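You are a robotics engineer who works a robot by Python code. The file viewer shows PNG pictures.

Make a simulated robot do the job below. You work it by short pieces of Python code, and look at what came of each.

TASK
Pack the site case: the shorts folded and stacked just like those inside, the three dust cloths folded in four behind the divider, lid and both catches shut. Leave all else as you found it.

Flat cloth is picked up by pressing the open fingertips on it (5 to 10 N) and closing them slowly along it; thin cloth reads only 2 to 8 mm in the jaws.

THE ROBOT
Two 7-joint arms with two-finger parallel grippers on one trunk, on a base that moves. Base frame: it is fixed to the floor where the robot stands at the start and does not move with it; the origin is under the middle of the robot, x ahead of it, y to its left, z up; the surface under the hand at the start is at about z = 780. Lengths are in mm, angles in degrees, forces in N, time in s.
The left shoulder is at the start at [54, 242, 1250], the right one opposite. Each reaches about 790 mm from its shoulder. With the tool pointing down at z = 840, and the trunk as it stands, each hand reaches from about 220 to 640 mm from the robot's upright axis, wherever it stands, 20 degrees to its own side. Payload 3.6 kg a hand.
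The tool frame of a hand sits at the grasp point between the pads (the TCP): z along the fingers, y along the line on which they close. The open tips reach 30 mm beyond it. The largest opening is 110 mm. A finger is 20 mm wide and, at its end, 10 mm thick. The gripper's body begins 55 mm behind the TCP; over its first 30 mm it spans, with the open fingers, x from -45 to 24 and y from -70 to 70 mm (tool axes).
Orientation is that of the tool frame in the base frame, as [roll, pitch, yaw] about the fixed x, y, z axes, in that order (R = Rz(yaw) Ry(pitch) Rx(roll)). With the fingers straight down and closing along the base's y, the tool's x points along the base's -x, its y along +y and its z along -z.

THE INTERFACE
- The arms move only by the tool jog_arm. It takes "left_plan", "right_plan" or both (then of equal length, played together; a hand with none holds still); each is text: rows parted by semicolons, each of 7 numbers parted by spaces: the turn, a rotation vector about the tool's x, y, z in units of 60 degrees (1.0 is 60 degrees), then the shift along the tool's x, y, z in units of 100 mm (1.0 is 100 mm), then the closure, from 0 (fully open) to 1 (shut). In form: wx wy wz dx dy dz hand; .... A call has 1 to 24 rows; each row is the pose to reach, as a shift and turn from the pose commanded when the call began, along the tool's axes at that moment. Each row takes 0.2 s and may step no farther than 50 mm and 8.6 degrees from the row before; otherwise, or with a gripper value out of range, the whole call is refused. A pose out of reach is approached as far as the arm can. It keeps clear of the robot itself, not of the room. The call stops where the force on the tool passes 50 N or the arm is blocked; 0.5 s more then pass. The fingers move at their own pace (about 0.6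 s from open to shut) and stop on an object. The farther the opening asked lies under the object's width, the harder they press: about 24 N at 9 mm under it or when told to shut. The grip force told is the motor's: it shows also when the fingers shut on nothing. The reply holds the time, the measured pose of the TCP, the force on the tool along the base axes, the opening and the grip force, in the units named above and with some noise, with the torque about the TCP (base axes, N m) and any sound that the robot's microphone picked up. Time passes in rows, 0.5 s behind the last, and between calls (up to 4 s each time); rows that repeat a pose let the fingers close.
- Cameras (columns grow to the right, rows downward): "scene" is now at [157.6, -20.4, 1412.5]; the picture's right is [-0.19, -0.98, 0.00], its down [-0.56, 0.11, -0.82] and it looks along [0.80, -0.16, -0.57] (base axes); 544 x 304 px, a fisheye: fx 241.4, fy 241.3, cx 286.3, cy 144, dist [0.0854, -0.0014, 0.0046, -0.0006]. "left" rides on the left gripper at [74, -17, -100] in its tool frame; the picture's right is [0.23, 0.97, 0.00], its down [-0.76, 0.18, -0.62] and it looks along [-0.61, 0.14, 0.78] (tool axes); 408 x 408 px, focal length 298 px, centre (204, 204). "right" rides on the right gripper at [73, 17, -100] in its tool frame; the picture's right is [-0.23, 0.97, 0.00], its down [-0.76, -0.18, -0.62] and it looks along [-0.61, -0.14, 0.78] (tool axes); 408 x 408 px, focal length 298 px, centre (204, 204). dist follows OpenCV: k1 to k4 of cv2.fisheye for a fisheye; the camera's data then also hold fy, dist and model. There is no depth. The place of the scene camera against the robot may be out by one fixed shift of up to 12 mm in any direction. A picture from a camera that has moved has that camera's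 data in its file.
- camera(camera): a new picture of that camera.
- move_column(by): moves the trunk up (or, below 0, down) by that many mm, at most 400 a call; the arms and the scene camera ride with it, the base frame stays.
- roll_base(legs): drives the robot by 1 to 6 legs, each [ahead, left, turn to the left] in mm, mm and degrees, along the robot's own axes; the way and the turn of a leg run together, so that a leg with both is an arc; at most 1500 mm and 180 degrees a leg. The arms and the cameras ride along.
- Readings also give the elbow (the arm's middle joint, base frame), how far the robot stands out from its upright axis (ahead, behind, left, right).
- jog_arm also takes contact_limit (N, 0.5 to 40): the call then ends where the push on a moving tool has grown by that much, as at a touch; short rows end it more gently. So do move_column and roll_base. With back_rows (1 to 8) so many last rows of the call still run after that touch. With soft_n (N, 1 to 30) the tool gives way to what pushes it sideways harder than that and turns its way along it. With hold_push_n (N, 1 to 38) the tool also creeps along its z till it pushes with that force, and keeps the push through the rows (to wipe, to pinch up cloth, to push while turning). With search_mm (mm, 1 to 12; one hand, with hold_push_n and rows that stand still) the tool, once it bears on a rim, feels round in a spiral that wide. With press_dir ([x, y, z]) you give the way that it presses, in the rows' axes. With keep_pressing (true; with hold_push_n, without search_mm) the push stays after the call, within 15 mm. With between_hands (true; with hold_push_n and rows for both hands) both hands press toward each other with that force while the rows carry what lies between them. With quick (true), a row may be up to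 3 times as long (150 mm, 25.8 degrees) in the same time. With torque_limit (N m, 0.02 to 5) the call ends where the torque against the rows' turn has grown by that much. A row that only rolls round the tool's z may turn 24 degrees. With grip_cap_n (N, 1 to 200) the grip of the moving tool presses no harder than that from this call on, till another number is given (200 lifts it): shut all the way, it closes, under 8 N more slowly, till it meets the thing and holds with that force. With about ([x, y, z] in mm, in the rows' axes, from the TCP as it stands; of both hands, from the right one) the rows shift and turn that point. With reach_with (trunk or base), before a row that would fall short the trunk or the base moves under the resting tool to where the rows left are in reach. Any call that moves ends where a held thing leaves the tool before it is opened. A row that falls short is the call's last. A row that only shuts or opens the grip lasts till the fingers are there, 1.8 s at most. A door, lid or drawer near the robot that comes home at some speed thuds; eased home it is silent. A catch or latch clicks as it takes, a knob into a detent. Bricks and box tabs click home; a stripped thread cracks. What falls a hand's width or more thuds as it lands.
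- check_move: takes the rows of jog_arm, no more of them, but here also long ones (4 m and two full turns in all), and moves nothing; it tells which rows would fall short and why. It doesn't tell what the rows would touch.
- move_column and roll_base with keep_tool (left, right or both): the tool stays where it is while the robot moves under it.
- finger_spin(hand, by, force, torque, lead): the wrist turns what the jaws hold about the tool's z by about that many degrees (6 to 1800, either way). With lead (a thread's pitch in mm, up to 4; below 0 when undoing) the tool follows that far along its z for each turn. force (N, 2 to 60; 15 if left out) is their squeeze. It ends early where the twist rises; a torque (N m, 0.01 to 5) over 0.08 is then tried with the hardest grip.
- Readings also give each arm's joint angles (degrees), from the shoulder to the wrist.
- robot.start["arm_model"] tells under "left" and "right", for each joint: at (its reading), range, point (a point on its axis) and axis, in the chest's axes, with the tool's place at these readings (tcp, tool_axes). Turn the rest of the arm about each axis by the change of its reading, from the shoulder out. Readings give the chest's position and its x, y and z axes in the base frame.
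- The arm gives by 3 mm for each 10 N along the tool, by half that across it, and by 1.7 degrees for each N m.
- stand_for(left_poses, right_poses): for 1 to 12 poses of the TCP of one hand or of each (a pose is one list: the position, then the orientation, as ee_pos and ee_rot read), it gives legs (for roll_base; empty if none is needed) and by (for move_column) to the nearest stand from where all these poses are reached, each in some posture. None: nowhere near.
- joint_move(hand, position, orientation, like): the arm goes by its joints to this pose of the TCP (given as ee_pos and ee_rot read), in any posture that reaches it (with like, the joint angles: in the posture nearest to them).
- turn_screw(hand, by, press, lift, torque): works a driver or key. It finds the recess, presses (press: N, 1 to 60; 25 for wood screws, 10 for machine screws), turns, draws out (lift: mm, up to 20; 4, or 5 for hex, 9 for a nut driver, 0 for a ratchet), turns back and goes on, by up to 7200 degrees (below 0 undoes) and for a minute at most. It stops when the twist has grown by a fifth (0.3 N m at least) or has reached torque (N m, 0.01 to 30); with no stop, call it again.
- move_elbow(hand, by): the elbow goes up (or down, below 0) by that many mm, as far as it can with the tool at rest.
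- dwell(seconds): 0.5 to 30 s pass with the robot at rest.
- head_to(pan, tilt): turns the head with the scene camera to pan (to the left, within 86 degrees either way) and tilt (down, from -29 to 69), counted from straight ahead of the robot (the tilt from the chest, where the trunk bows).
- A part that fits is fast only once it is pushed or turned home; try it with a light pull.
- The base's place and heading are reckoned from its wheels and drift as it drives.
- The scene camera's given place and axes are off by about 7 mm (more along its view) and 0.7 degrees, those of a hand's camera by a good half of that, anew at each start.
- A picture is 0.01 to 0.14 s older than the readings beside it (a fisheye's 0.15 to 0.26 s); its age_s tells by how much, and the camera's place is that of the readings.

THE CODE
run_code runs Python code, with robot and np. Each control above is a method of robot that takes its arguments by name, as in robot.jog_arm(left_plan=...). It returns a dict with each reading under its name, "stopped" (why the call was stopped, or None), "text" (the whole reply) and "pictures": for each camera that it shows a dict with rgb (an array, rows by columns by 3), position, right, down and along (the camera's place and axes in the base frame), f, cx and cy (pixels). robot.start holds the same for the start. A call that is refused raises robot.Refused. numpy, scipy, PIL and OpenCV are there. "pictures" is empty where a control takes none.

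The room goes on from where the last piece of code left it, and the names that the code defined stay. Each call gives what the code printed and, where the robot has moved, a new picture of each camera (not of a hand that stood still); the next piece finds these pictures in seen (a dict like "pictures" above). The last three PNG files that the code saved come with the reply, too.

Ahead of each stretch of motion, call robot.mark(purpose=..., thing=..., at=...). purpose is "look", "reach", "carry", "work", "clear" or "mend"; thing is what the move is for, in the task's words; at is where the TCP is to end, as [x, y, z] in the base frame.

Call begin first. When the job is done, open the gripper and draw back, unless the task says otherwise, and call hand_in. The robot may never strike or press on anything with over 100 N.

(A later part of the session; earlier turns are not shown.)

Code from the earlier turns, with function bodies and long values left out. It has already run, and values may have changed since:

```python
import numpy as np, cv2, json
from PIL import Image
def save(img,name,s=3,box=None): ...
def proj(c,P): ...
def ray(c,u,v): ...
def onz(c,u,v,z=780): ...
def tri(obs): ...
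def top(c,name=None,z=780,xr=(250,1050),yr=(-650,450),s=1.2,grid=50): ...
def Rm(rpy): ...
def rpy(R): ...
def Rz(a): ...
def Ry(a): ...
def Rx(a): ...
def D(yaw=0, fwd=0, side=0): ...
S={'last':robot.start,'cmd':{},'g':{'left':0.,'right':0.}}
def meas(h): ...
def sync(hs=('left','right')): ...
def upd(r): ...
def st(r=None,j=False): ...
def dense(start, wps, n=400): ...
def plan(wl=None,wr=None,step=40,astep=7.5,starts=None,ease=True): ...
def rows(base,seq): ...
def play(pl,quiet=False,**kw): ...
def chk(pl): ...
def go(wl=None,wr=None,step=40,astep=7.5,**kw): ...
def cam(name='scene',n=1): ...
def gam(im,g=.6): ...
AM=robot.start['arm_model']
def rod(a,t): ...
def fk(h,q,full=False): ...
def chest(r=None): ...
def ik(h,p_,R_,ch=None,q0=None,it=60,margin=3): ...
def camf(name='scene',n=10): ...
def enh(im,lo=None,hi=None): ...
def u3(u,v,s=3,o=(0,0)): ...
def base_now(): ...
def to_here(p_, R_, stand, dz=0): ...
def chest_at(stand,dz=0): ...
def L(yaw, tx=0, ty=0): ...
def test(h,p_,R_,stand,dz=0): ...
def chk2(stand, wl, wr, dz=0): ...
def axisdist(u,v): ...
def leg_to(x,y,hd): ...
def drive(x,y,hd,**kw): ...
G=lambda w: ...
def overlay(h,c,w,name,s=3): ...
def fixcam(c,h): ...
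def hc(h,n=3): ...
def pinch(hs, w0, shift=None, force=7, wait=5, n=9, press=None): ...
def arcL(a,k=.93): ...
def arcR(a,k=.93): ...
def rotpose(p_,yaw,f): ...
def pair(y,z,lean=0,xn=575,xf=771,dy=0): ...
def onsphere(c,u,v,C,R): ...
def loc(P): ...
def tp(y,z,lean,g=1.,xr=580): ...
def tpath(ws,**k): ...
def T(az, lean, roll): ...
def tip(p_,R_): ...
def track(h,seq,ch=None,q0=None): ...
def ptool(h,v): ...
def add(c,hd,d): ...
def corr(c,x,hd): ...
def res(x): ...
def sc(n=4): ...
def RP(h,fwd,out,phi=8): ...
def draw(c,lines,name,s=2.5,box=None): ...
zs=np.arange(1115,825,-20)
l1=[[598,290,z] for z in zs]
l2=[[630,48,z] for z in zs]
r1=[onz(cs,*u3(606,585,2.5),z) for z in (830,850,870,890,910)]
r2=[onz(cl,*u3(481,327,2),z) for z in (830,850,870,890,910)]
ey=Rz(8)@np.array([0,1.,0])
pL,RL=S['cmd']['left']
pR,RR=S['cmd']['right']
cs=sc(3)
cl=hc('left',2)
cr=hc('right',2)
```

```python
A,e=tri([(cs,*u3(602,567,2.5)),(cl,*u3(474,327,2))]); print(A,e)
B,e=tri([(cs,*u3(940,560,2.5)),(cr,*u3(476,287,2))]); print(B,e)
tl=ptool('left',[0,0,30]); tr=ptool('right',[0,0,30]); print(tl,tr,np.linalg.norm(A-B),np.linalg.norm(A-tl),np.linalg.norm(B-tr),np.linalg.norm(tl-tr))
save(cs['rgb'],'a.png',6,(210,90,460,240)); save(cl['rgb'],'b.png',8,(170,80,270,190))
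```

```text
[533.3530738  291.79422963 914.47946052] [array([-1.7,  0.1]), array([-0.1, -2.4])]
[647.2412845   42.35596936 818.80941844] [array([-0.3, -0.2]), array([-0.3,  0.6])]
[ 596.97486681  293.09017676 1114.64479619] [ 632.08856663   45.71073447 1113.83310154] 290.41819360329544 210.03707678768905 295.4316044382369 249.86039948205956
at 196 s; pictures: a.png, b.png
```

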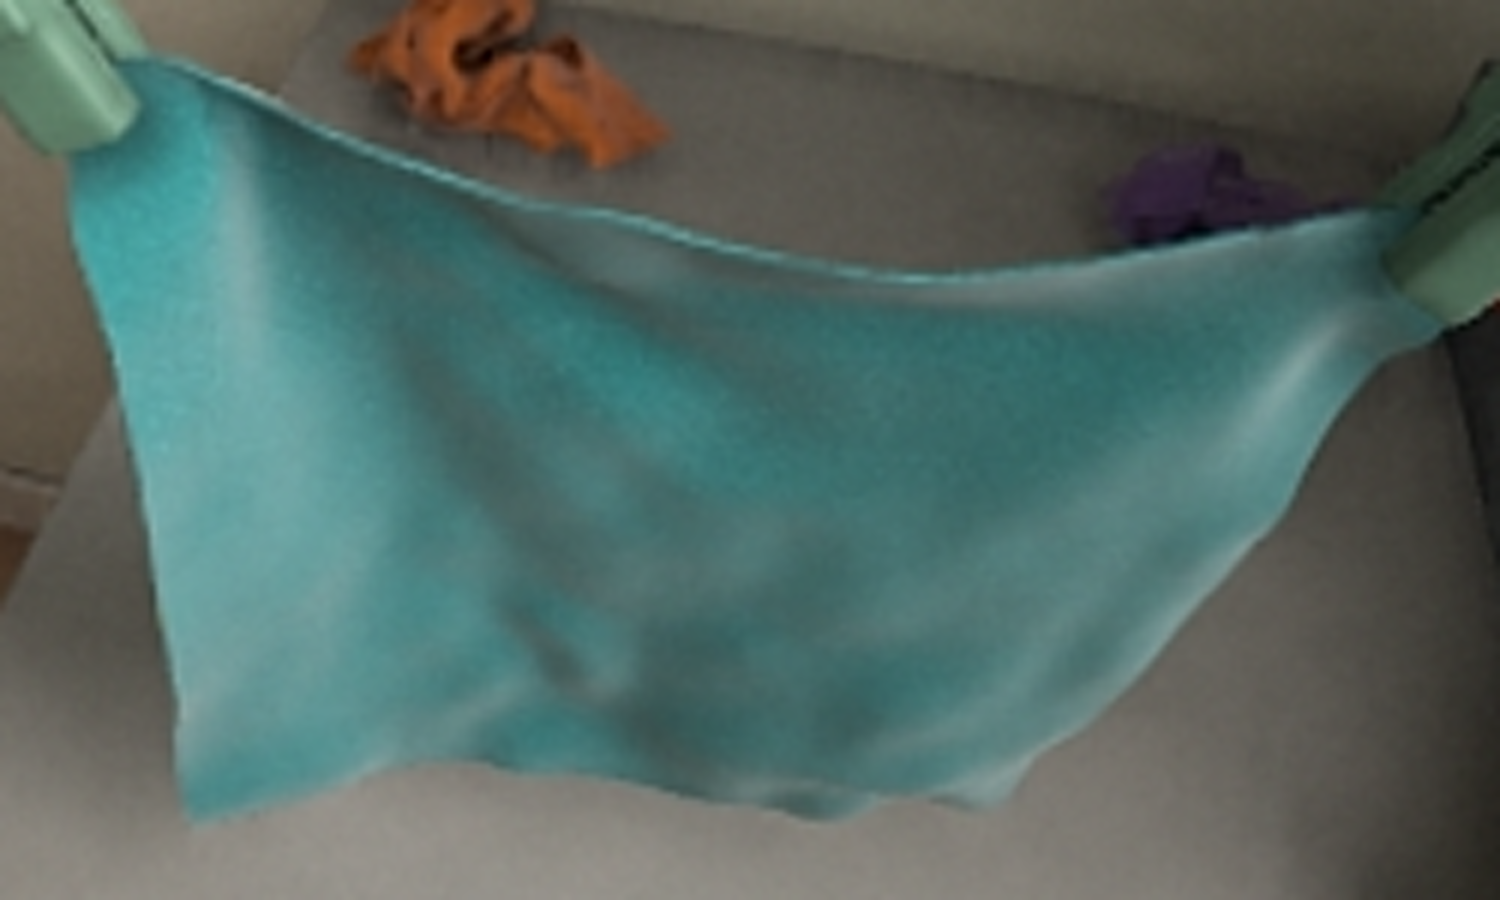

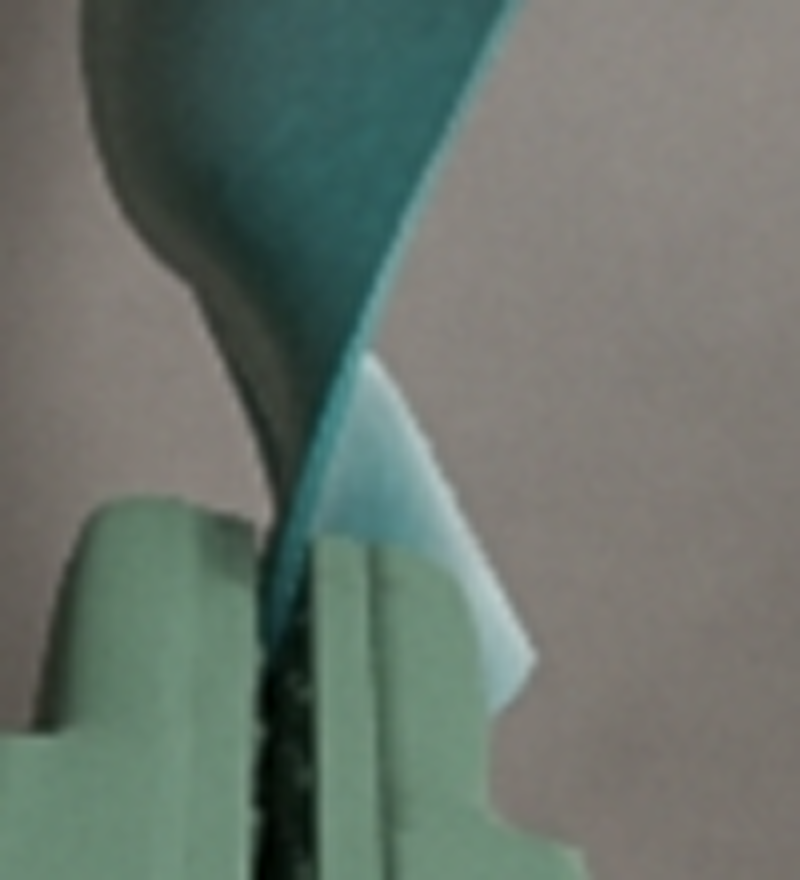

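```python
M0=(tl+tr)/2; M0[2]=0; HW=125
def pair(s,h,fwd,out,g=1,hw=None,lat=0,phi=8,M=None):
    hw=HW if hw is None else hw; M=M0 if M is None else M
    e1=Rz(phi)@np.array([1.,0,0]); e2=Rz(phi)@np.array([0,1.,0]); c=M+s*e1+lat*e2+[0,0,780+h]
    Rl,Rr=RP('left',fwd,out,phi),RP('right',fwd,out,phi)
    return (tip(c+hw*e2,Rl),Rl,g),(tip(c-hw*e2+[0,0,1.5],Rr),Rr,g)
ws=[pair(18,300,2,25),pair(110,262,6,25),pair(200,195,12,25),pair(268,130,18,25)]
pl=plan([w[0] for w in ws],[w[1] for w in ws],step=24); r=chk(pl)
if 'short' not in r['text']:
    robot.mark(purpose='work',thing='dust cloth (teal), lay its lower half on the table',at=ws[-1][0][0].round().tolist())
    play(pl)
```

```text
16 rows: every row is in reach
t 199.2 stopped: None
  left [852.3, 342.1, 936.0] [-160.0, -23.7, -90.7] F [1.0, 0.0, -1.1] w 1.9 gf 24.0 
  right [891.5, 68.5, 936.5] [160.2, -23.9, 106.3] F [-0.2, 0.1, 0.7] w 2.0 gf 24.6
at 199 s; pictures: scene, right, left
```

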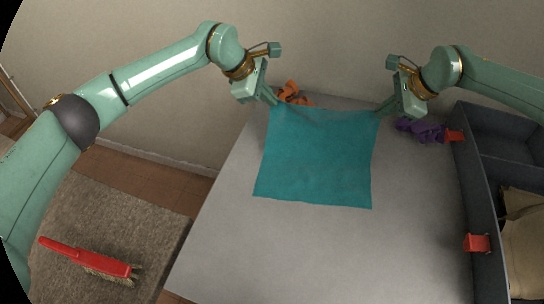

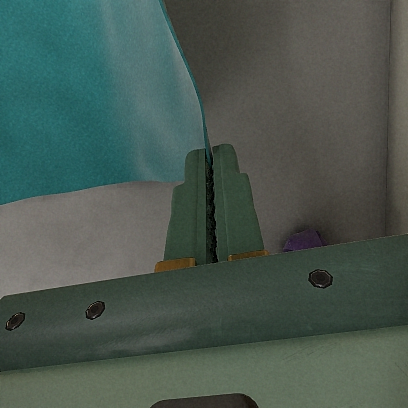

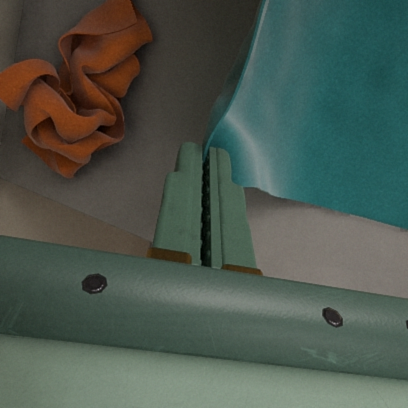

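```python
cs=sc(4); cl=hc('left',2); cr=hc('right',2); save(cs['rgb'],'a.png',2.5); top(cs,'b.png',782,(550,1000),(-50,420),2)
```

```text
at 200 s; pictures: a.png, b.png
```

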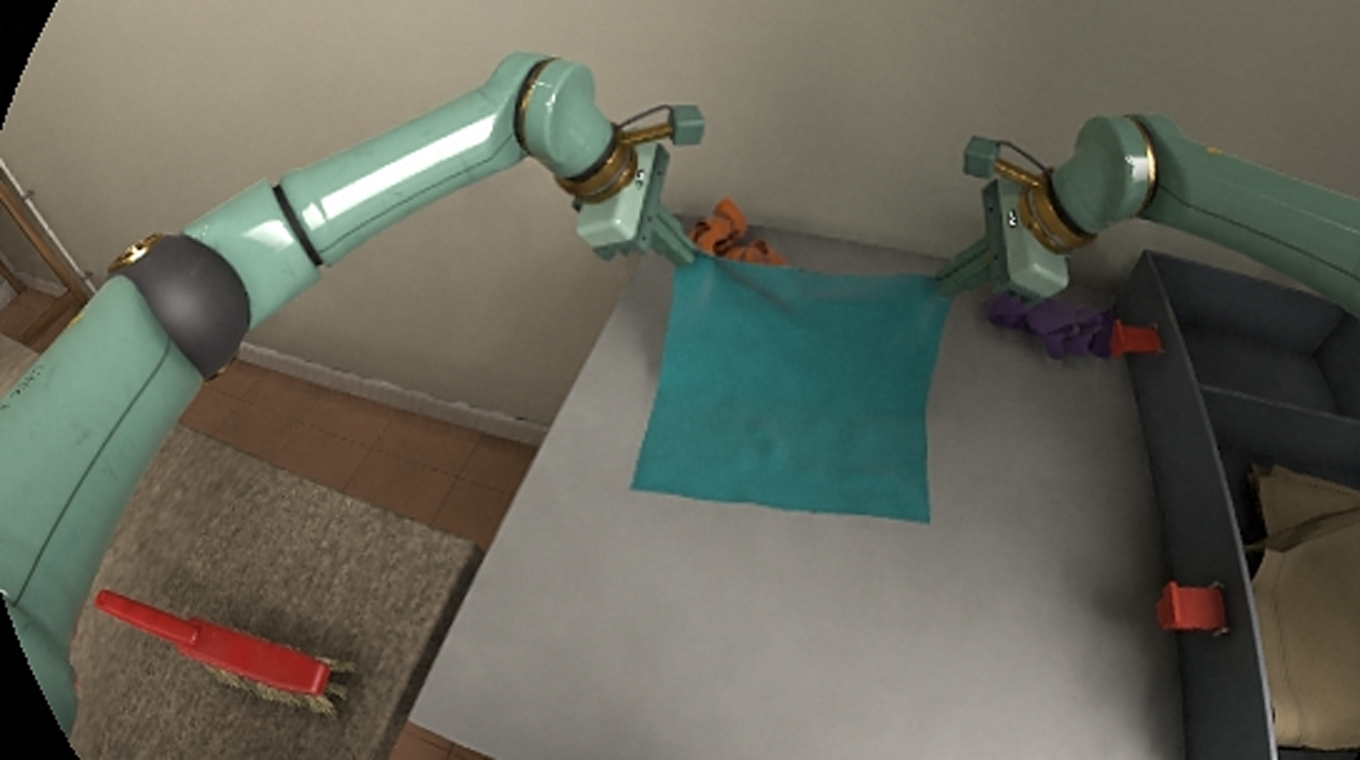

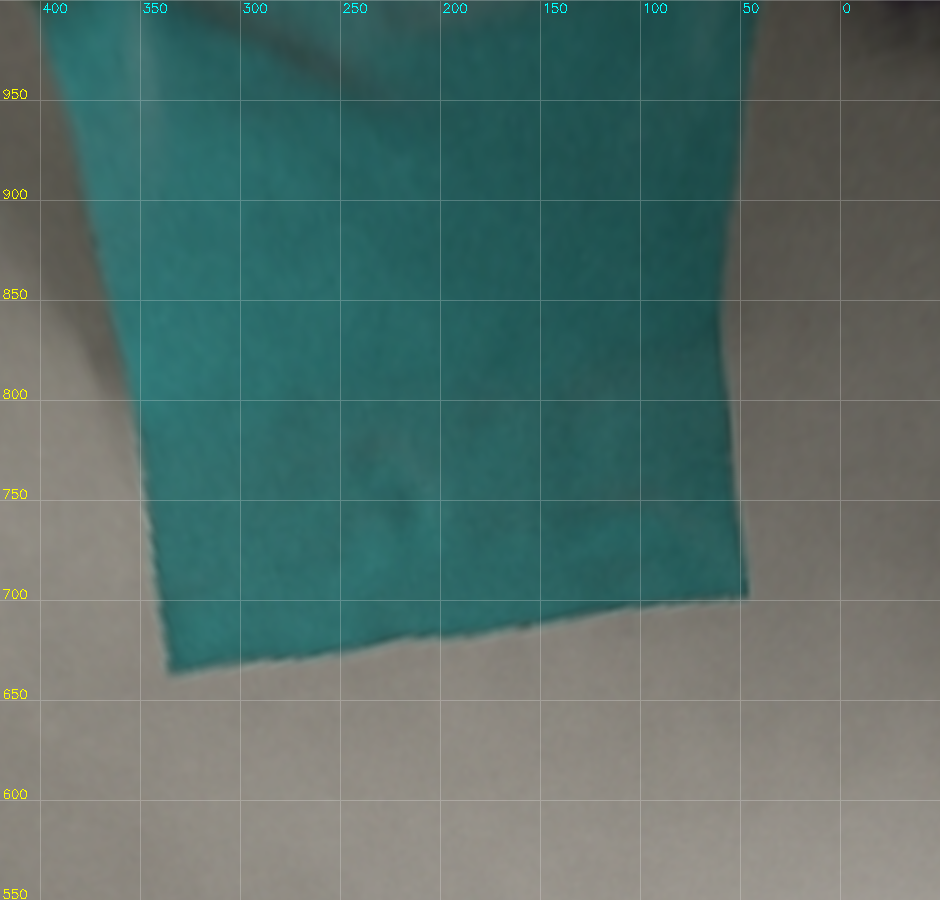

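```python
def fingers(h):
    w=S['last'][h+'_gripper_width']; P=[]
    for sy in (1,-1):
        for x in (-10,10):
            for yy in (w/2,w/2+10): P.append(ptool(h,[x,sy*yy,30]))
    return P
draw(cs,[(fingers('left'),(255,0,0)),(fingers('right'),(255,0,0))],'a.png',8,(240,80,400,215))
FL=onz(cs,*u3(632,489,2.5),782); FR=onz(cs,*u3(930,522,2.5),782); print(FL,FR)
draw(cl,[([FL,FR],(255,0,0))],'b.png',2); draw(cr,[([FL,FR],(255,0,0))],'c.png',2)
print(proj(cl,FL),proj(cr,FR))
```

```text
[663.48370433 333.33227828 782.        ] [703.03239993  45.20501148 782.        ]
[454.96407237 244.36712584] [-53.30053452 222.97397769]
at 200 s; pictures: a.png, b.png, c.png
```

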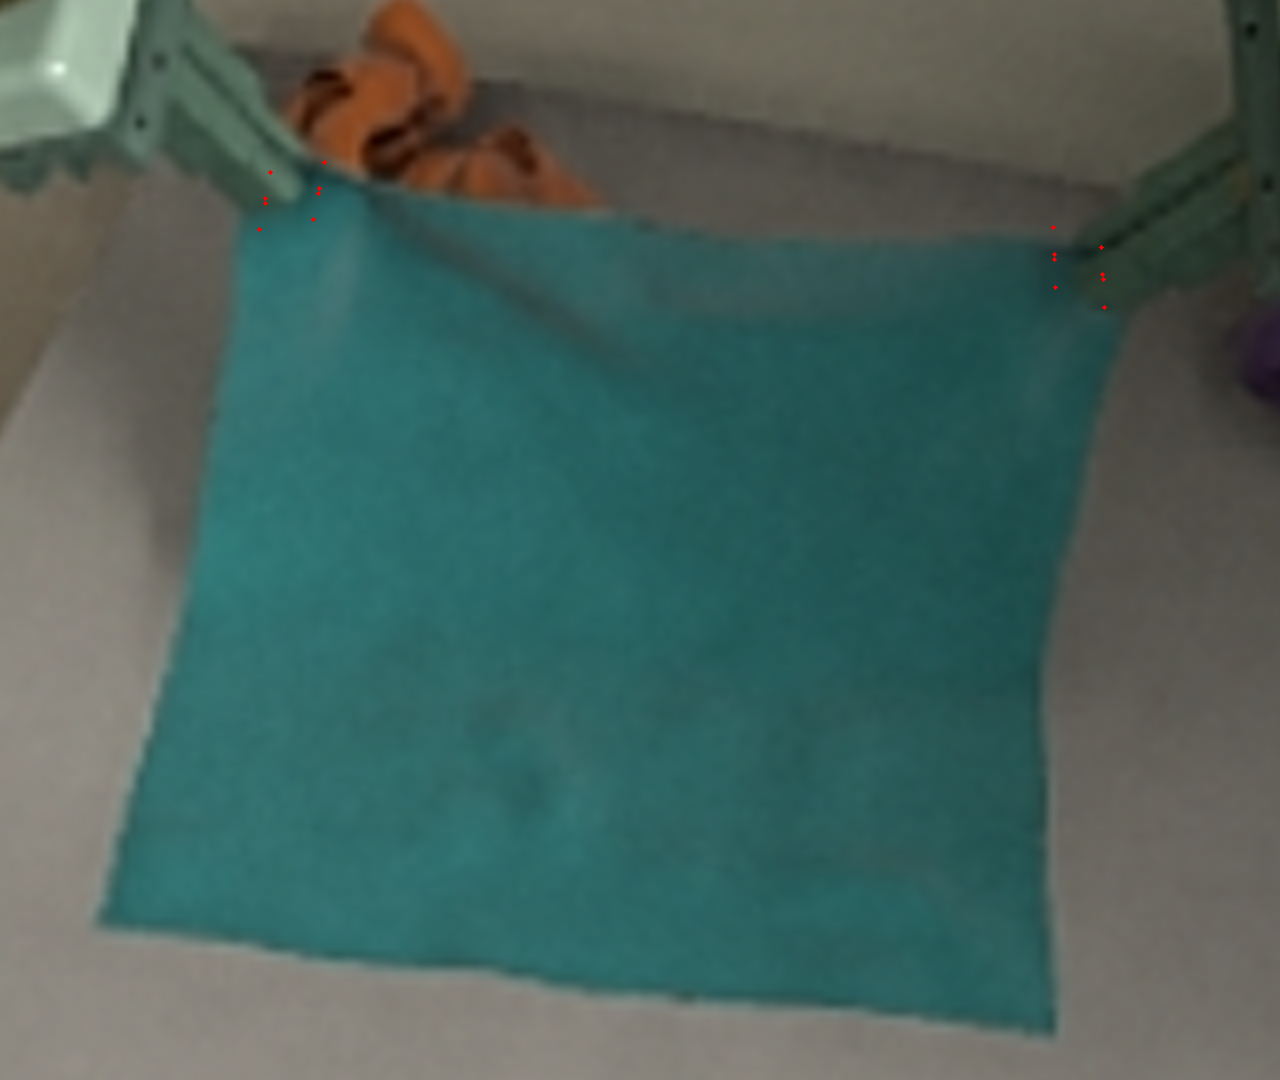

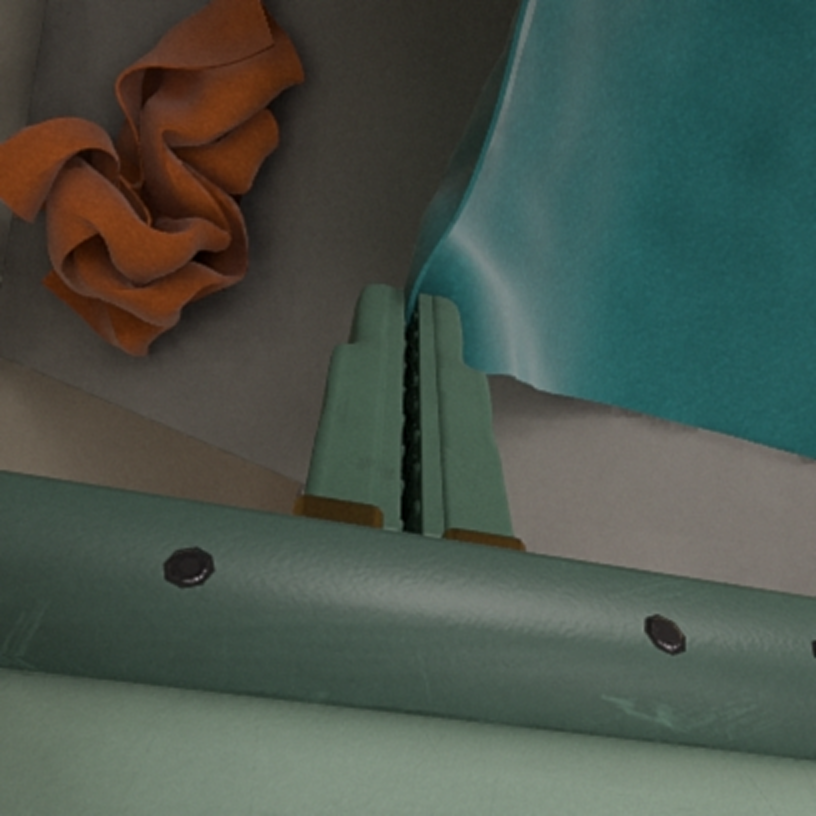

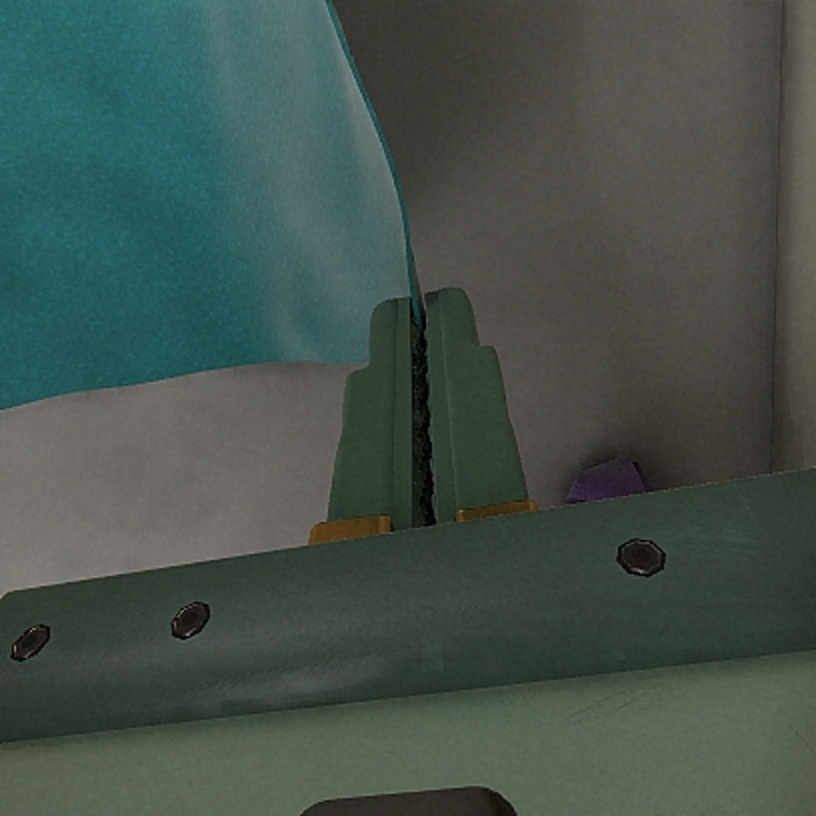

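```python
cl_or=cl; cs_or=cs
def pair2(s,h,fwd,outs,lats,g=1,phi=8,M=None,ds=0):
    M=M0 if M is None else M
    e1=Rz(phi)@np.array([1.,0,0]); e2=Rz(phi)@np.array([0,1.,0]); c=M+s*e1+[0,0,780+h]
    Rl,Rr=RP('left',fwd,outs[0],phi),RP('right',fwd,outs[1],phi)
    return (tip(c+lats[0]*e2+ds*e1,Rl),Rl,g),(tip(c+lats[1]*e2-ds*e1+[0,0,1.5],Rr),Rr,g)
ws=[pair2(215,132,24,(20,28),(131,-121)),pair2(155,112,33,(15,32),(138,-117)),pair2(113,72,40,(10,36),(143,-115)),pair2(95,38,44,(8,38),(145,-115))]
pl=plan([w[0] for w in ws],[w[1] for w in ws],step=20); r=chk(pl)
for h in ('left','right'):
    q,w,pts=track(h,pl[h]); print(q.round(),round(w,1),pts[3].round())
if 'short' not in r['text']:
    robot.mark(purpose='work',thing='dust cloth (teal), first fold',at=ws[-1][0][0].round().tolist())
    play(pl)
```

```text
13 rows: left hand would fall short: row 10, 11, 12, 13 (row 10: joint 5 at its end (1 is at the shoulder); short by 19.0 mm and 3.0 degrees; another posture of the arm reaches the last pose; with reach_with the robot looks for a place from which the rows are in reach)
[ 120.   14. -146.  121. -163.   61.   28.] 63.1 [ 560.  481. 1246.]
[  54.   60.  -81.  119. -163.   27.  -27.] 0.2 [ 511. -332. 1037.]
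at 200 s; pictures: scene
```

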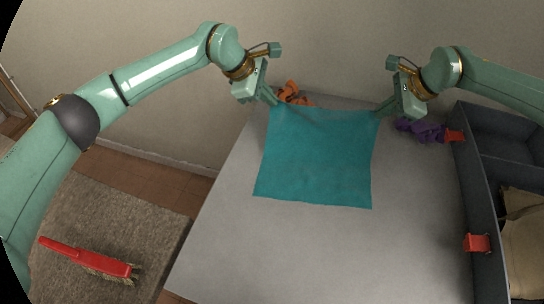

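```python
cs=sc(4); cl=hc('left',2); cr=hc('right',2); save(cs['rgb'],'a.png',5,(200,90,440,260)); draw(cl,[([FL,FR],(255,0,0))],'b.png',2); draw(cr,[([FL,FR],(255,0,0))],'c.png',2)
```

```text
at 200 s; pictures: a.png, b.png, c.png
```

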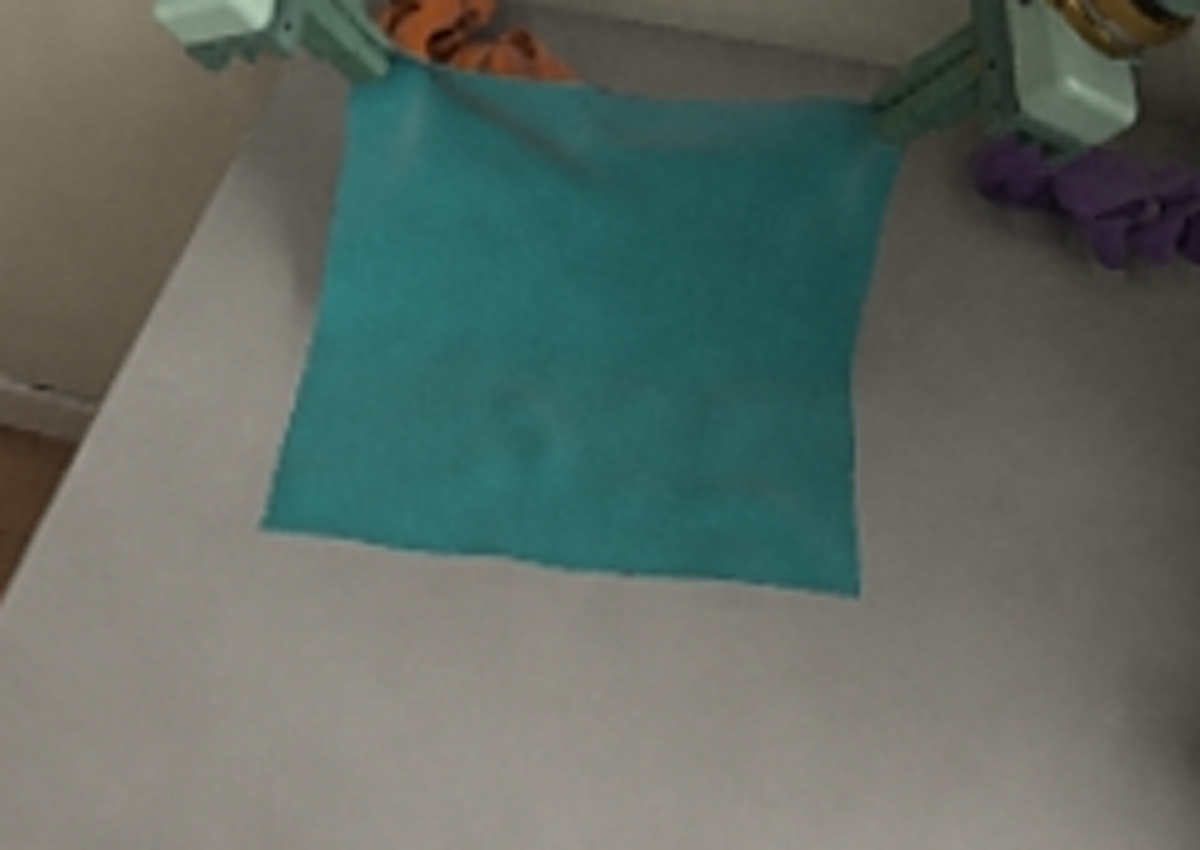

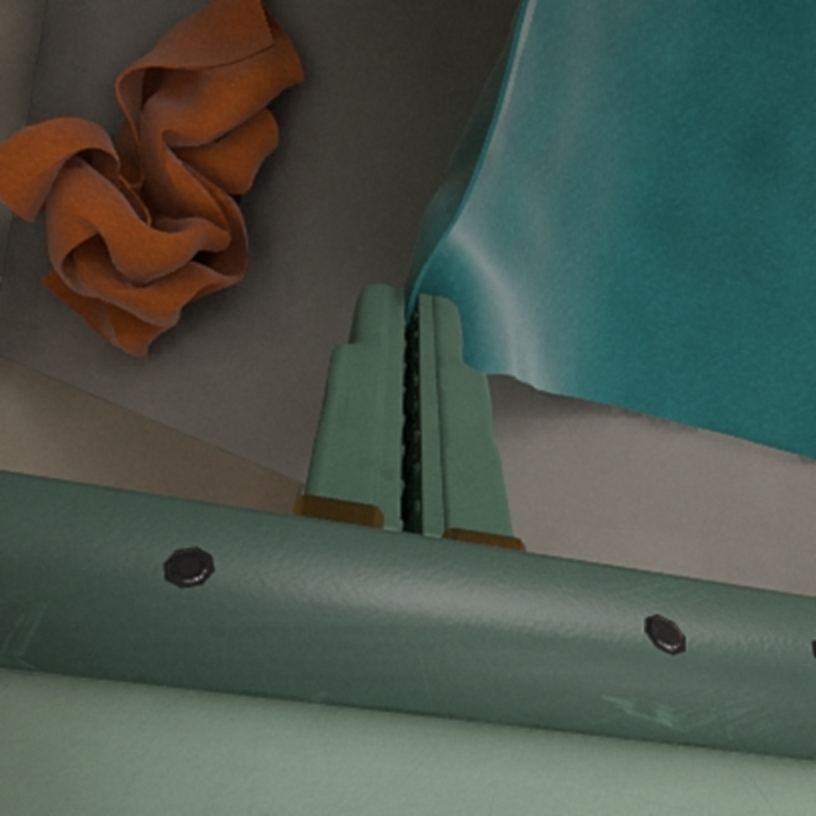

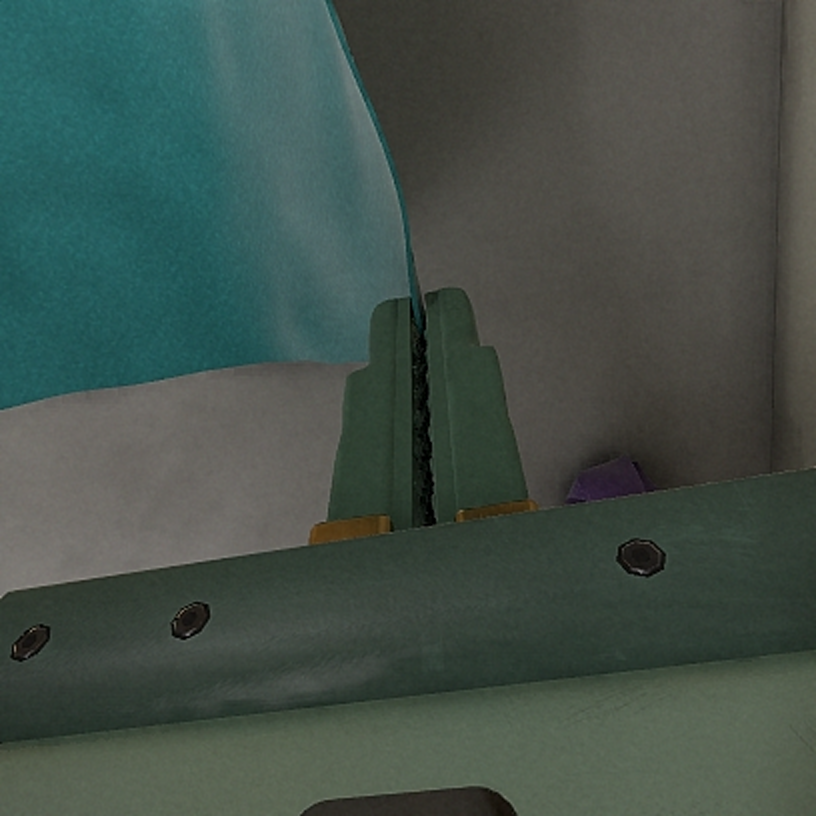

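```python
print(S['last']['left_joint angles'],S['last']['right_joint angles'])
for fw,ol in ((40,8),(36,8),(32,8),(40,16),(36,16),(44,20)):
    f=lambda t:18+(fw-18)*t; o=lambda t:25+(ol-25)*t
    ws=[pair2(215,132,f(.25),(o(.3),28),(131,-121)),pair2(155,112,f(.6),(o(.6),32),(138,-117)),pair2(113,72,f(.85),(o(.9),36),(143,-115)),pair2(95,38,fw,(ol,38),(145,-115)),pair2(89,15,fw,(ol,38),(145,-115)),pair2(60,50,fw-3,(ol+3,38),(155,-135))]
    pl=plan([w[0] for w in ws],[w[1] for w in ws],step=20); print(fw,ol); r=chk(pl)
```

```text
[84.7, 29.5, -76.1, 72.5, -116.1, 73.8, -76.1] [101.0, 33.7, -104.7, 73.7, -88.1, 56.0, -74.9]
40 8
16 rows: left hand would fall short: row 10, 11, 12, 13, 14, 15, 16 (row 10: joint 5 at its end (1 is at the shoulder); short by 16.0 mm and 2.0 degrees; another posture of the arm reaches the last pose; with reach_with the robot looks for a place from which the rows are in reach)
36 8
16 rows: left hand would fall short: row 11, 12, 13, 14, 15, 16 (row 11: joint 5 at its end (1 is at the shoulder); short by 16.0 mm and 1.0 degrees; another posture of the arm reaches the last pose; with reach_with the robot looks for a place from which the rows are in reach)
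32 8
16 rows: left hand would fall short: row 12, 13, 14, 15, 16 (row 12: joint 5 at its end (1 is at the shoulder); short by 13.0 mm and 1.0 degrees; another posture of the arm reaches the last pose; with reach_with the robot looks for a place from which the rows are in reach)
40 16
16 rows: left hand would fall short: row 10, 11, 12, 13, 14, 15, 16 (row 10: joint 5 at its end (1 is at the shoulder); short by 15.0 mm and 1.0 degrees; another posture of the arm reaches the last pose; with reach_with the robot looks for a place from which the rows are in reach)
36 16
16 rows: left hand would fall short: row 11, 12, 13, 14, 15, 16 (row 11: joint 5 at its end (1 is at the shoulder); short by 16.0 mm and 1.0 degrees; another posture of the arm reaches the last pose; with reach_with the robot looks for a place from which the rows are in reach)
44 20
16 rows: left hand would fall short: row 10, 11, 12, 13, 14, 15, 16 (row 10: joint 5 at its end (1 is at the shoulder); short by 21.0 mm and 2.0 degrees; another posture of the arm reaches the last pose; with reach_with the robot looks for a place from which the rows are in reach)
at 200 s; pictures: scene
```

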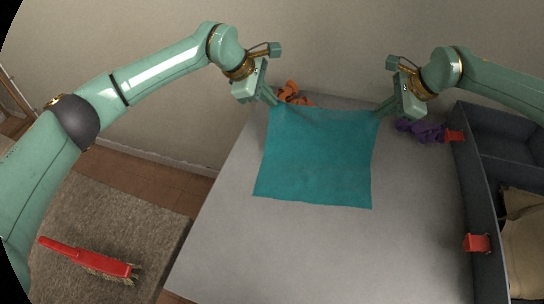

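```python
print(AM['left']['range'])
def nullsweep(h,p_,R_,ch=None,q0=None,n=14,stepd=8):
    q,e,ea,pts=ik(h,p_,R_,ch,q0,it=80,margin=-40); out=[(q,pts[3],e)]
    for sg in (1,-1):
        qq=q.copy(); prev=None
        for i in range(n):
            P,R,pt_,axs=fk(h,qq,True); J=np.vstack([np.cross(axs,P-pt_).T/300,axs.T]); nv=np.linalg.svd(J)[2][-1]
            if prev is None: nv*=sg*np.sign(nv[0])
            elif nv@prev<0: nv=-nv
            prev=nv; qq,e,ea,pts=ik(h,p_,R_,ch,qq+nv*stepd*1.6,it=30,margin=-40)
            out=out+[(qq,pts[3],e)] if sg>0 else [(qq,pts[3],e)]+out
    return out
for fw,ol,dz in ((44,8,0),(44,25,0),(44,8,86),(30,8,0),(30,8,86)):
    (p_,R_,_),_=pair2(89,15,fw,(ol,38),(145,-115)); print(fw,ol,dz)
    for q,el,e in nullsweep('left',p_,R_,chest_at((227.7,127.6,8.4),dz),n=6,stepd=10): print('  ',q.round().astype(int).tolist(),el.round().astype(int).tolist(),round(e))
```

```text
[[-66.0, 170.0], [-23.0, 147.0], [-147.0, 147.0], [2.0, 144.0], [-164.0, 164.0], [-164.0, 164.0], [-172.0, 172.0]]
44 8 0
   [26, 35, -52, 124, -204, 87, -56] [343, 554, 912] 0
   [26, 35, -52, 124, -204, 87, -56] [343, 554, 912] 0
   [28, 36, -54, 124, -204, 87, -54] [349, 559, 917] 0
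   [36, 40, -64, 124, -202, 87, -46] [372, 578, 941] 0
   [45, 43, -74, 124, -201, 86, -38] [395, 591, 966] 0
   [54, 44, -85, 124, -200, 85, -30] [417, 599, 991] 0
   [63, 44, -95, 124, -199, 85, -22] [439, 602, 1016] 0
   [72, 43, -105, 124, -198, 84, -14] [461, 601, 1043] 0
   [81, 40, -115, 124, -196, 83, -6] [483, 595, 1070] 0
   [89, 37, -125, 124, -195, 81, 3] [504, 583, 1099] 0
   [96, 32, -134, 124, -194, 80, 12] [525, 564, 1128] 0
   [103, 26, -142, 124, -194, 78, 23] [544, 539, 1156] 0
   [108, 18, -150, 124, -193, 76, 33] [561, 506, 1183] 0
44 25 0
   [8, 28, -24, 122, -174, 67, -83] [274, 516, 881] 0
   [12, 35, -31, 122, -174, 63, -73] [288, 549, 900] 0
   [18, 41, -40, 122, -175, 59, -62] [304, 576, 921] 0
   [24, 46, -48, 122, -176, 56, -52] [322, 597, 942] 0
   [32, 49, -58, 122, -178, 54, -43] [340, 613, 964] 0
   [40, 52, -68, 122, -180, 52, -34] [357, 624, 985] 0
   [48, 54, -78, 122, -183, 51, -26] [374, 631, 1005] 0
   [57, 54, -88, 122, -186, 50, -18] [391, 636, 1024] 0
   [65, 54, -98, 122, -189, 49, -10] [407, 637, 1044] 0
   [74, 53, -108, 122, -192, 49, -1] [425, 636, 1064] 0
   [82, 51, -118, 122, -196, 49, 7] [443, 632, 1084] 0
   [89, 47, -127, 122, -200, 50, 17] [462, 624, 1106] 0
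   [96, 44, -136, 122, -204, 51, 25] [481, 612, 1126] 0
44 8 86
   [67, 37, -113, 110, -204, 74, -1] [466, 577, 1098] 0
   [67, 37, -113, 110, -204, 74, -1] [466, 577, 1098] 0
   [67, 37, -113, 110, -204, 74, -1] [466, 577, 1098] 0
   [67, 37, -113, 110, -204, 74, -1] [466, 577, 1098] 0
   [67, 37, -113, 110, -204, 74, -1] [466, 577, 1098] 0
   [67, 37, -113, 110, -204, 74, -2] [466, 577, 1098] 0
   [67, 37, -113, 110, -204, 74, -2] [465, 577, 1098] 0
   [75, 34, -123, 110, -203, 74, 7] [491, 566, 1121] 0
   [82, 29, -133, 110, -202, 75, 16] [517, 550, 1145] 0
   [88, 23, -142, 110, -201, 75, 26] [540, 526, 1169] 0
   [93, 16, -150, 110, -200, 75, 36] [560, 494, 1191] 0
   [97, 8, -158, 110, -199, 75, 47] [576, 457, 1210] 0
   [100, 0, -165, 110, -197, 74, 58] [585, 415, 1224] 0
30 8 0
   [26, 27, -40, 121, -197, 105, -77] [359, 518, 895] 0
   [32, 32, -48, 121, -192, 102, -67] [376, 545, 917] 0
   [39, 37, -57, 121, -187, 98, -59] [394, 566, 942] 0
   [47, 40, -66, 121, -183, 94, -50] [411, 582, 967] 0
   [55, 42, -75, 121, -179, 90, -42] [429, 593, 993] 0
   [63, 43, -85, 121, -176, 86, -34] [446, 599, 1019] 0
   [72, 43, -95, 121, -173, 82, -27] [462, 602, 1046] 0
   [80, 42, -105, 121, -171, 77, -19] [479, 600, 1074] 0
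   [88, 40, -115, 121, -169, 73, -11] [495, 594, 1102] 0
   [96, 37, -124, 121, -167, 68, -2] [511, 583, 1131] 0
   [103, 32, -132, 121, -166, 63, 8] [527, 566, 1160] 0
   [109, 27, -140, 121, -166, 59, 18] [541, 544, 1188] 0
   [114, 21, -147, 121, -167, 54, 29] [552, 517, 1213] 0
30 8 86
   [16, 21, -36, 108, -196, 86, -77] [319, 481, 956] 0
   [22, 27, -44, 108, -193, 84, -67] [338, 513, 973] 0
   [28, 32, -53, 108, -190, 82, -58] [359, 538, 992] 0
   [36, 35, -63, 108, -187, 79, -49] [380, 557, 1014] 0
   [43, 38, -73, 108, -184, 77, -41] [402, 570, 1036] 0
   [52, 39, -84, 108, -182, 74, -33] [424, 579, 1059] 0
   [60, 39, -94, 108, -180, 71, -24] [445, 582, 1082] 0
   [68, 38, -104, 108, -178, 69, -16] [467, 582, 1106] 0
   [76, 36, -114, 108, -177, 65, -7] [488, 576, 1131] 0
   [83, 33, -124, 108, -176, 62, 2] [509, 565, 1156] 0
   [90, 29, -133, 108, -176, 59, 12] [529, 549, 1180] 0
   [95, 23, -141, 108, -176, 56, 23] [547, 527, 1204] 0
   [100, 17, -149, 108, -177, 53, 34] [563, 500, 1225] 0
at 200 s; pictures: none, as the robot has not moved
```

```python
import io,contextlib
def okq(pl):
    with contextlib.redirect_stdout(io.StringIO()): r=chk(pl)
    return 'short' not in r['text'], r['text']
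for fw in (40,35,30,25):
  for ol in (18,25,32,38):
    f=lambda t:18+(fw-18)*t; o=lambda t:25+(ol-25)*t
    ws=[pair2(215,132,f(.25),(o(.3),28),(131,-121)),pair2(155,112,f(.6),(o(.6),32),(138,-117)),pair2(113,72,f(.85),(o(.9),36),(143,-115)),pair2(95,38,fw,(ol,38),(145,-115)),pair2(89,15,fw,(ol,38),(145,-115)),pair2(68,45,fw-3,(ol+3,38),(163,-135))]
    pl=plan([w[0] for w in ws],[w[1] for w in ws],step=20); o_,t_=okq(pl); print(fw,ol,t_[:110])
```

```text
40 18 left hand would fall short: row 10, 11, 12, 13, 14, 15, 16 (row 10: joint 5 at its end (1 is at the shoulder);
40 25 left hand would fall short: row 12, 13, 14 (row 12: joint 5 at its end (1 is at the shoulder); short by 21.0 m
40 32 every row is in reach
40 38 every row is in reach
35 18 left hand would fall short: row 12, 13, 14, 15 (row 12: joint 5 at its end (1 is at the shoulder); short by 21
35 25 every row is in reach
35 32 every row is in reach
35 38 every row is in reach
30 18 every row is in reach
30 25 every row is in reach
30 32 every row is in reach
30 38 every row is in reach
25 18 every row is in reach
25 25 every row is in reach
25 32 every row is in reach
25 38 every row is in reach
at 200 s; pictures: scene
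```

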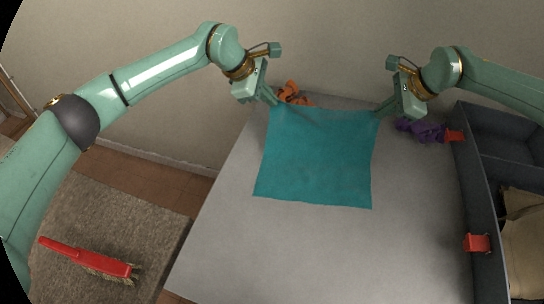

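```python
fw,ol=36,27
f=lambda t:18+(fw-18)*t; o=lambda t:25+(ol-25)*t
LAT=(142,-112)
ws=[pair2(215,132,f(.25),(o(.3),28),(130,-121)),pair2(155,112,f(.6),(o(.6),32),(136,-116)),pair2(113,72,f(.85),(o(.9),36),(141,-113)),pair2(95,38,fw,(ol,38),LAT)]
pl=plan([w[0] for w in ws],[w[1] for w in ws],step=20); r=chk(pl)
if 'short' not in r['text']:
    robot.mark(purpose='work',thing='dust cloth (teal), first fold',at=ws[-1][0][0].round().tolist())
    play(pl)
    cs=sc(4); cl=hc('left',2); cr=hc('right',2); save(cs['rgb'],'a.png',5,(200,90,440,260)); draw(cl,[([FL,FR],(255,0,0))],'b.png',2); draw(cr,[([FL,FR],(255,0,0))],'c.png',2)
```

```text
13 rows: every row is in reach
t 202.9 stopped: None
  left [671.0, 334.9, 840.1] [-140.7, -21.3, -98.9] F [1.8, -1.7, -1.4] w 1.9 gf 24.1 
  right [713.0, 51.3, 837.3] [137.3, -30.0, 122.9] F [-0.6, 1.4, 0.2] w 2.0 gf 24.2
at 203 s; pictures: scene, right, left, a.png, b.png, c.png
```

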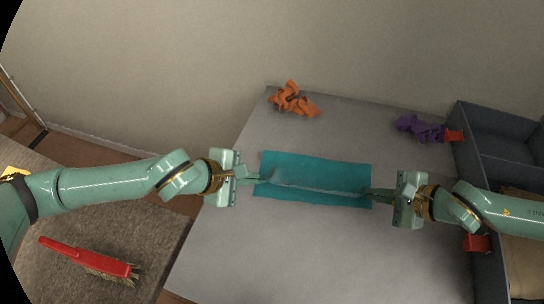

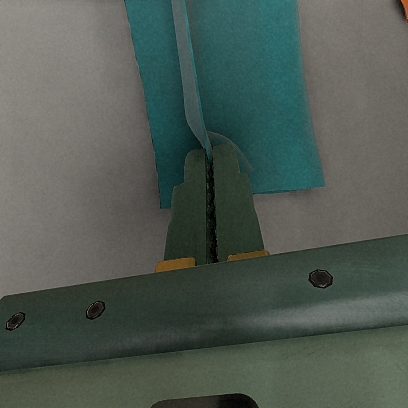

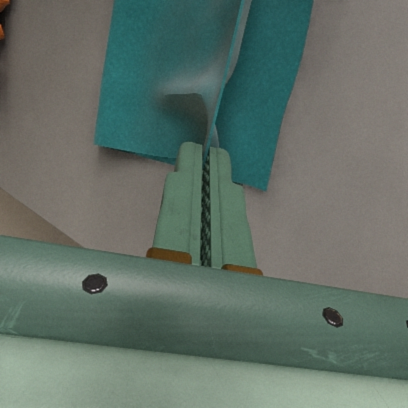

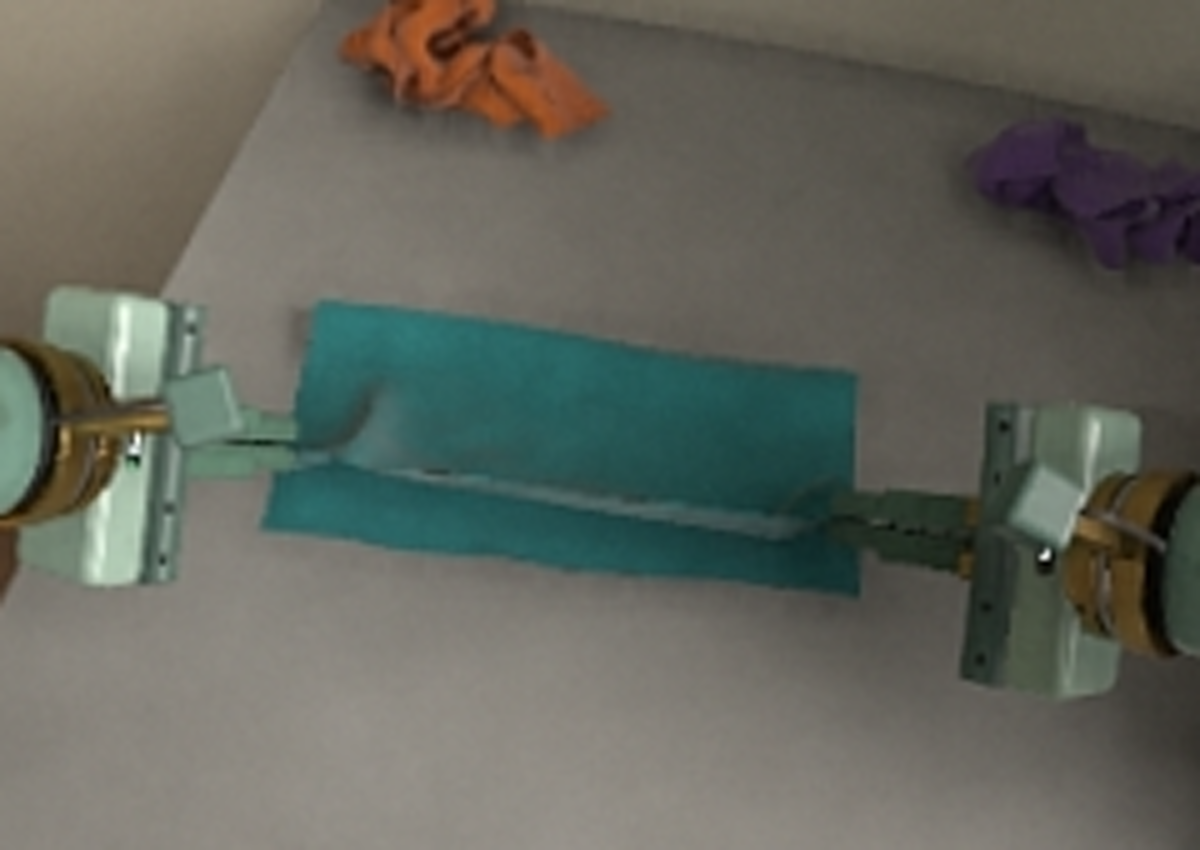

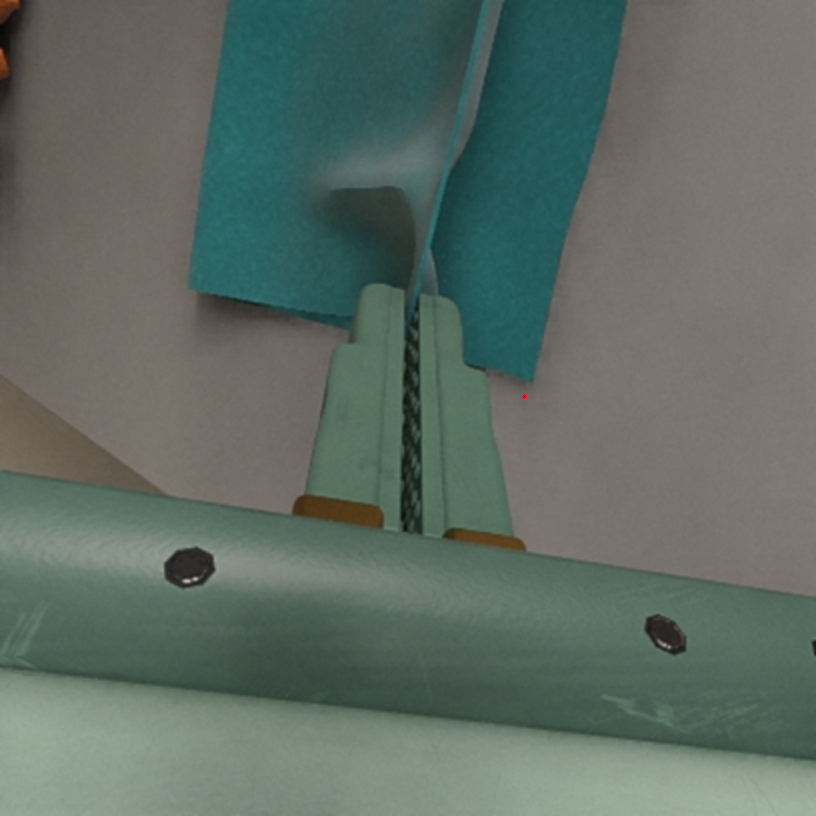

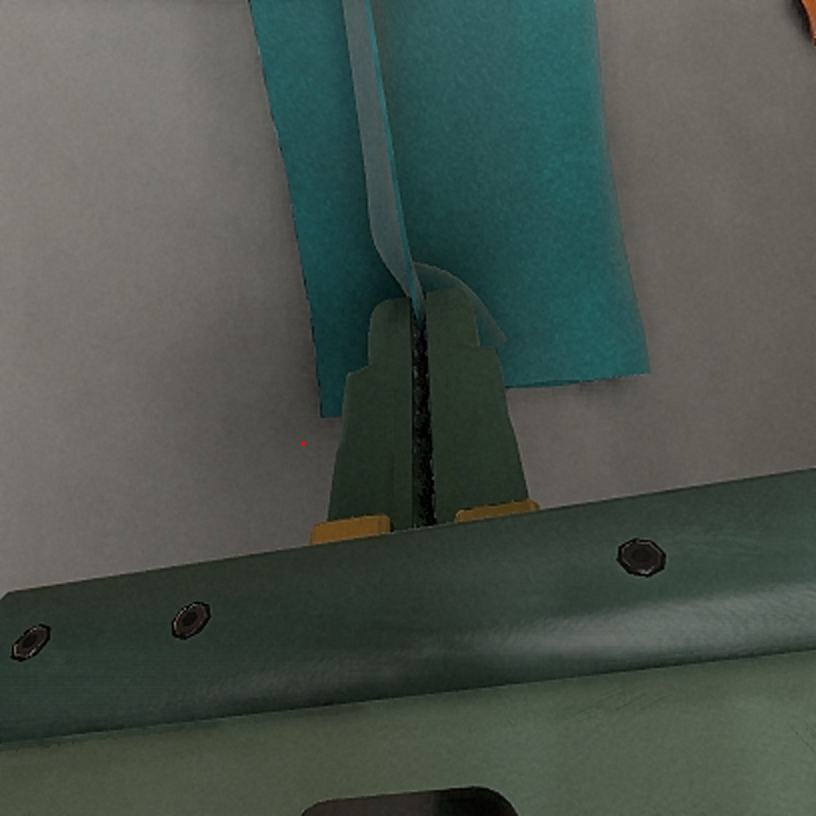

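```python
def loc(P,phi=8,M=None):
    M=M0 if M is None else M
    return (Rz(-phi)@(np.array(P)-M-[0,0,780])).round(1)
o=(200,90)
print('scene free',loc(onz(cs,*u3(263,528,5,o),782)),loc(onz(cs,*u3(859,597,5,o),782)))
print('scene fold',loc(onz(cs,*u3(317,300,5,o),790)),loc(onz(cs,*u3(857,375,5,o),790)))
print('left free',loc(onz(cl,*u3(533,382,2),782)),'fold',loc(onz(cl,*u3(190,289,2),790)))
print('right free',loc(onz(cr,*u3(321,417,2),782)),'fold',loc(onz(cr,*u3(650,373,2),790)))
for a,b in ((((263,528),(533,382)),cl),(((317,300),(190,289)),cl),(((859,597),(321,417)),cr),(((857,375),(650,373)),cr)):
    P,e=tri([(cs,*u3(*a[0],5,o)),(b,*u3(*a[1],2))]); print(loc(P),e)
print(loc(ptool('left',[0,0,30])),loc(ptool('right',[0,0,30])))
save(gam(cl['rgb']),'b.png',4,(70,0,320,220)); save(gam(cr['rgb']),'c.png',4,(110,0,350,230))
```

```text
scene free [ 71.3 156.4   2. ] [  68.8 -134.4    2. ]
scene fold [212.4 157.5  10. ] [ 198.  -140.3   10. ]
left free [ 69.8 151.1   2. ] fold [205.1 148.3  10. ]
right free [  77.1 -129.     2. ] fold [ 205.8 -133.7   10. ]
[ 65.2 151.6  14.6] [array([ 0.7, -0.2]), array([0.6, 3.5])]
[206.6 152.3  12.5] [array([1.3, 1.2]), array([-4.7,  4.6])]
[  71.  -131.3    6.6] [array([-0.8, -1.8]), array([-6.8,  5.1])]
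[ 181.6 -133.6   30.5] [array([-0.,  0.]), array([ 0.2, -0. ])]
[ 94.7 142.4  38.5] [  94.9 -112.1   38.2]
at 203 s; pictures: b.png, c.png
```

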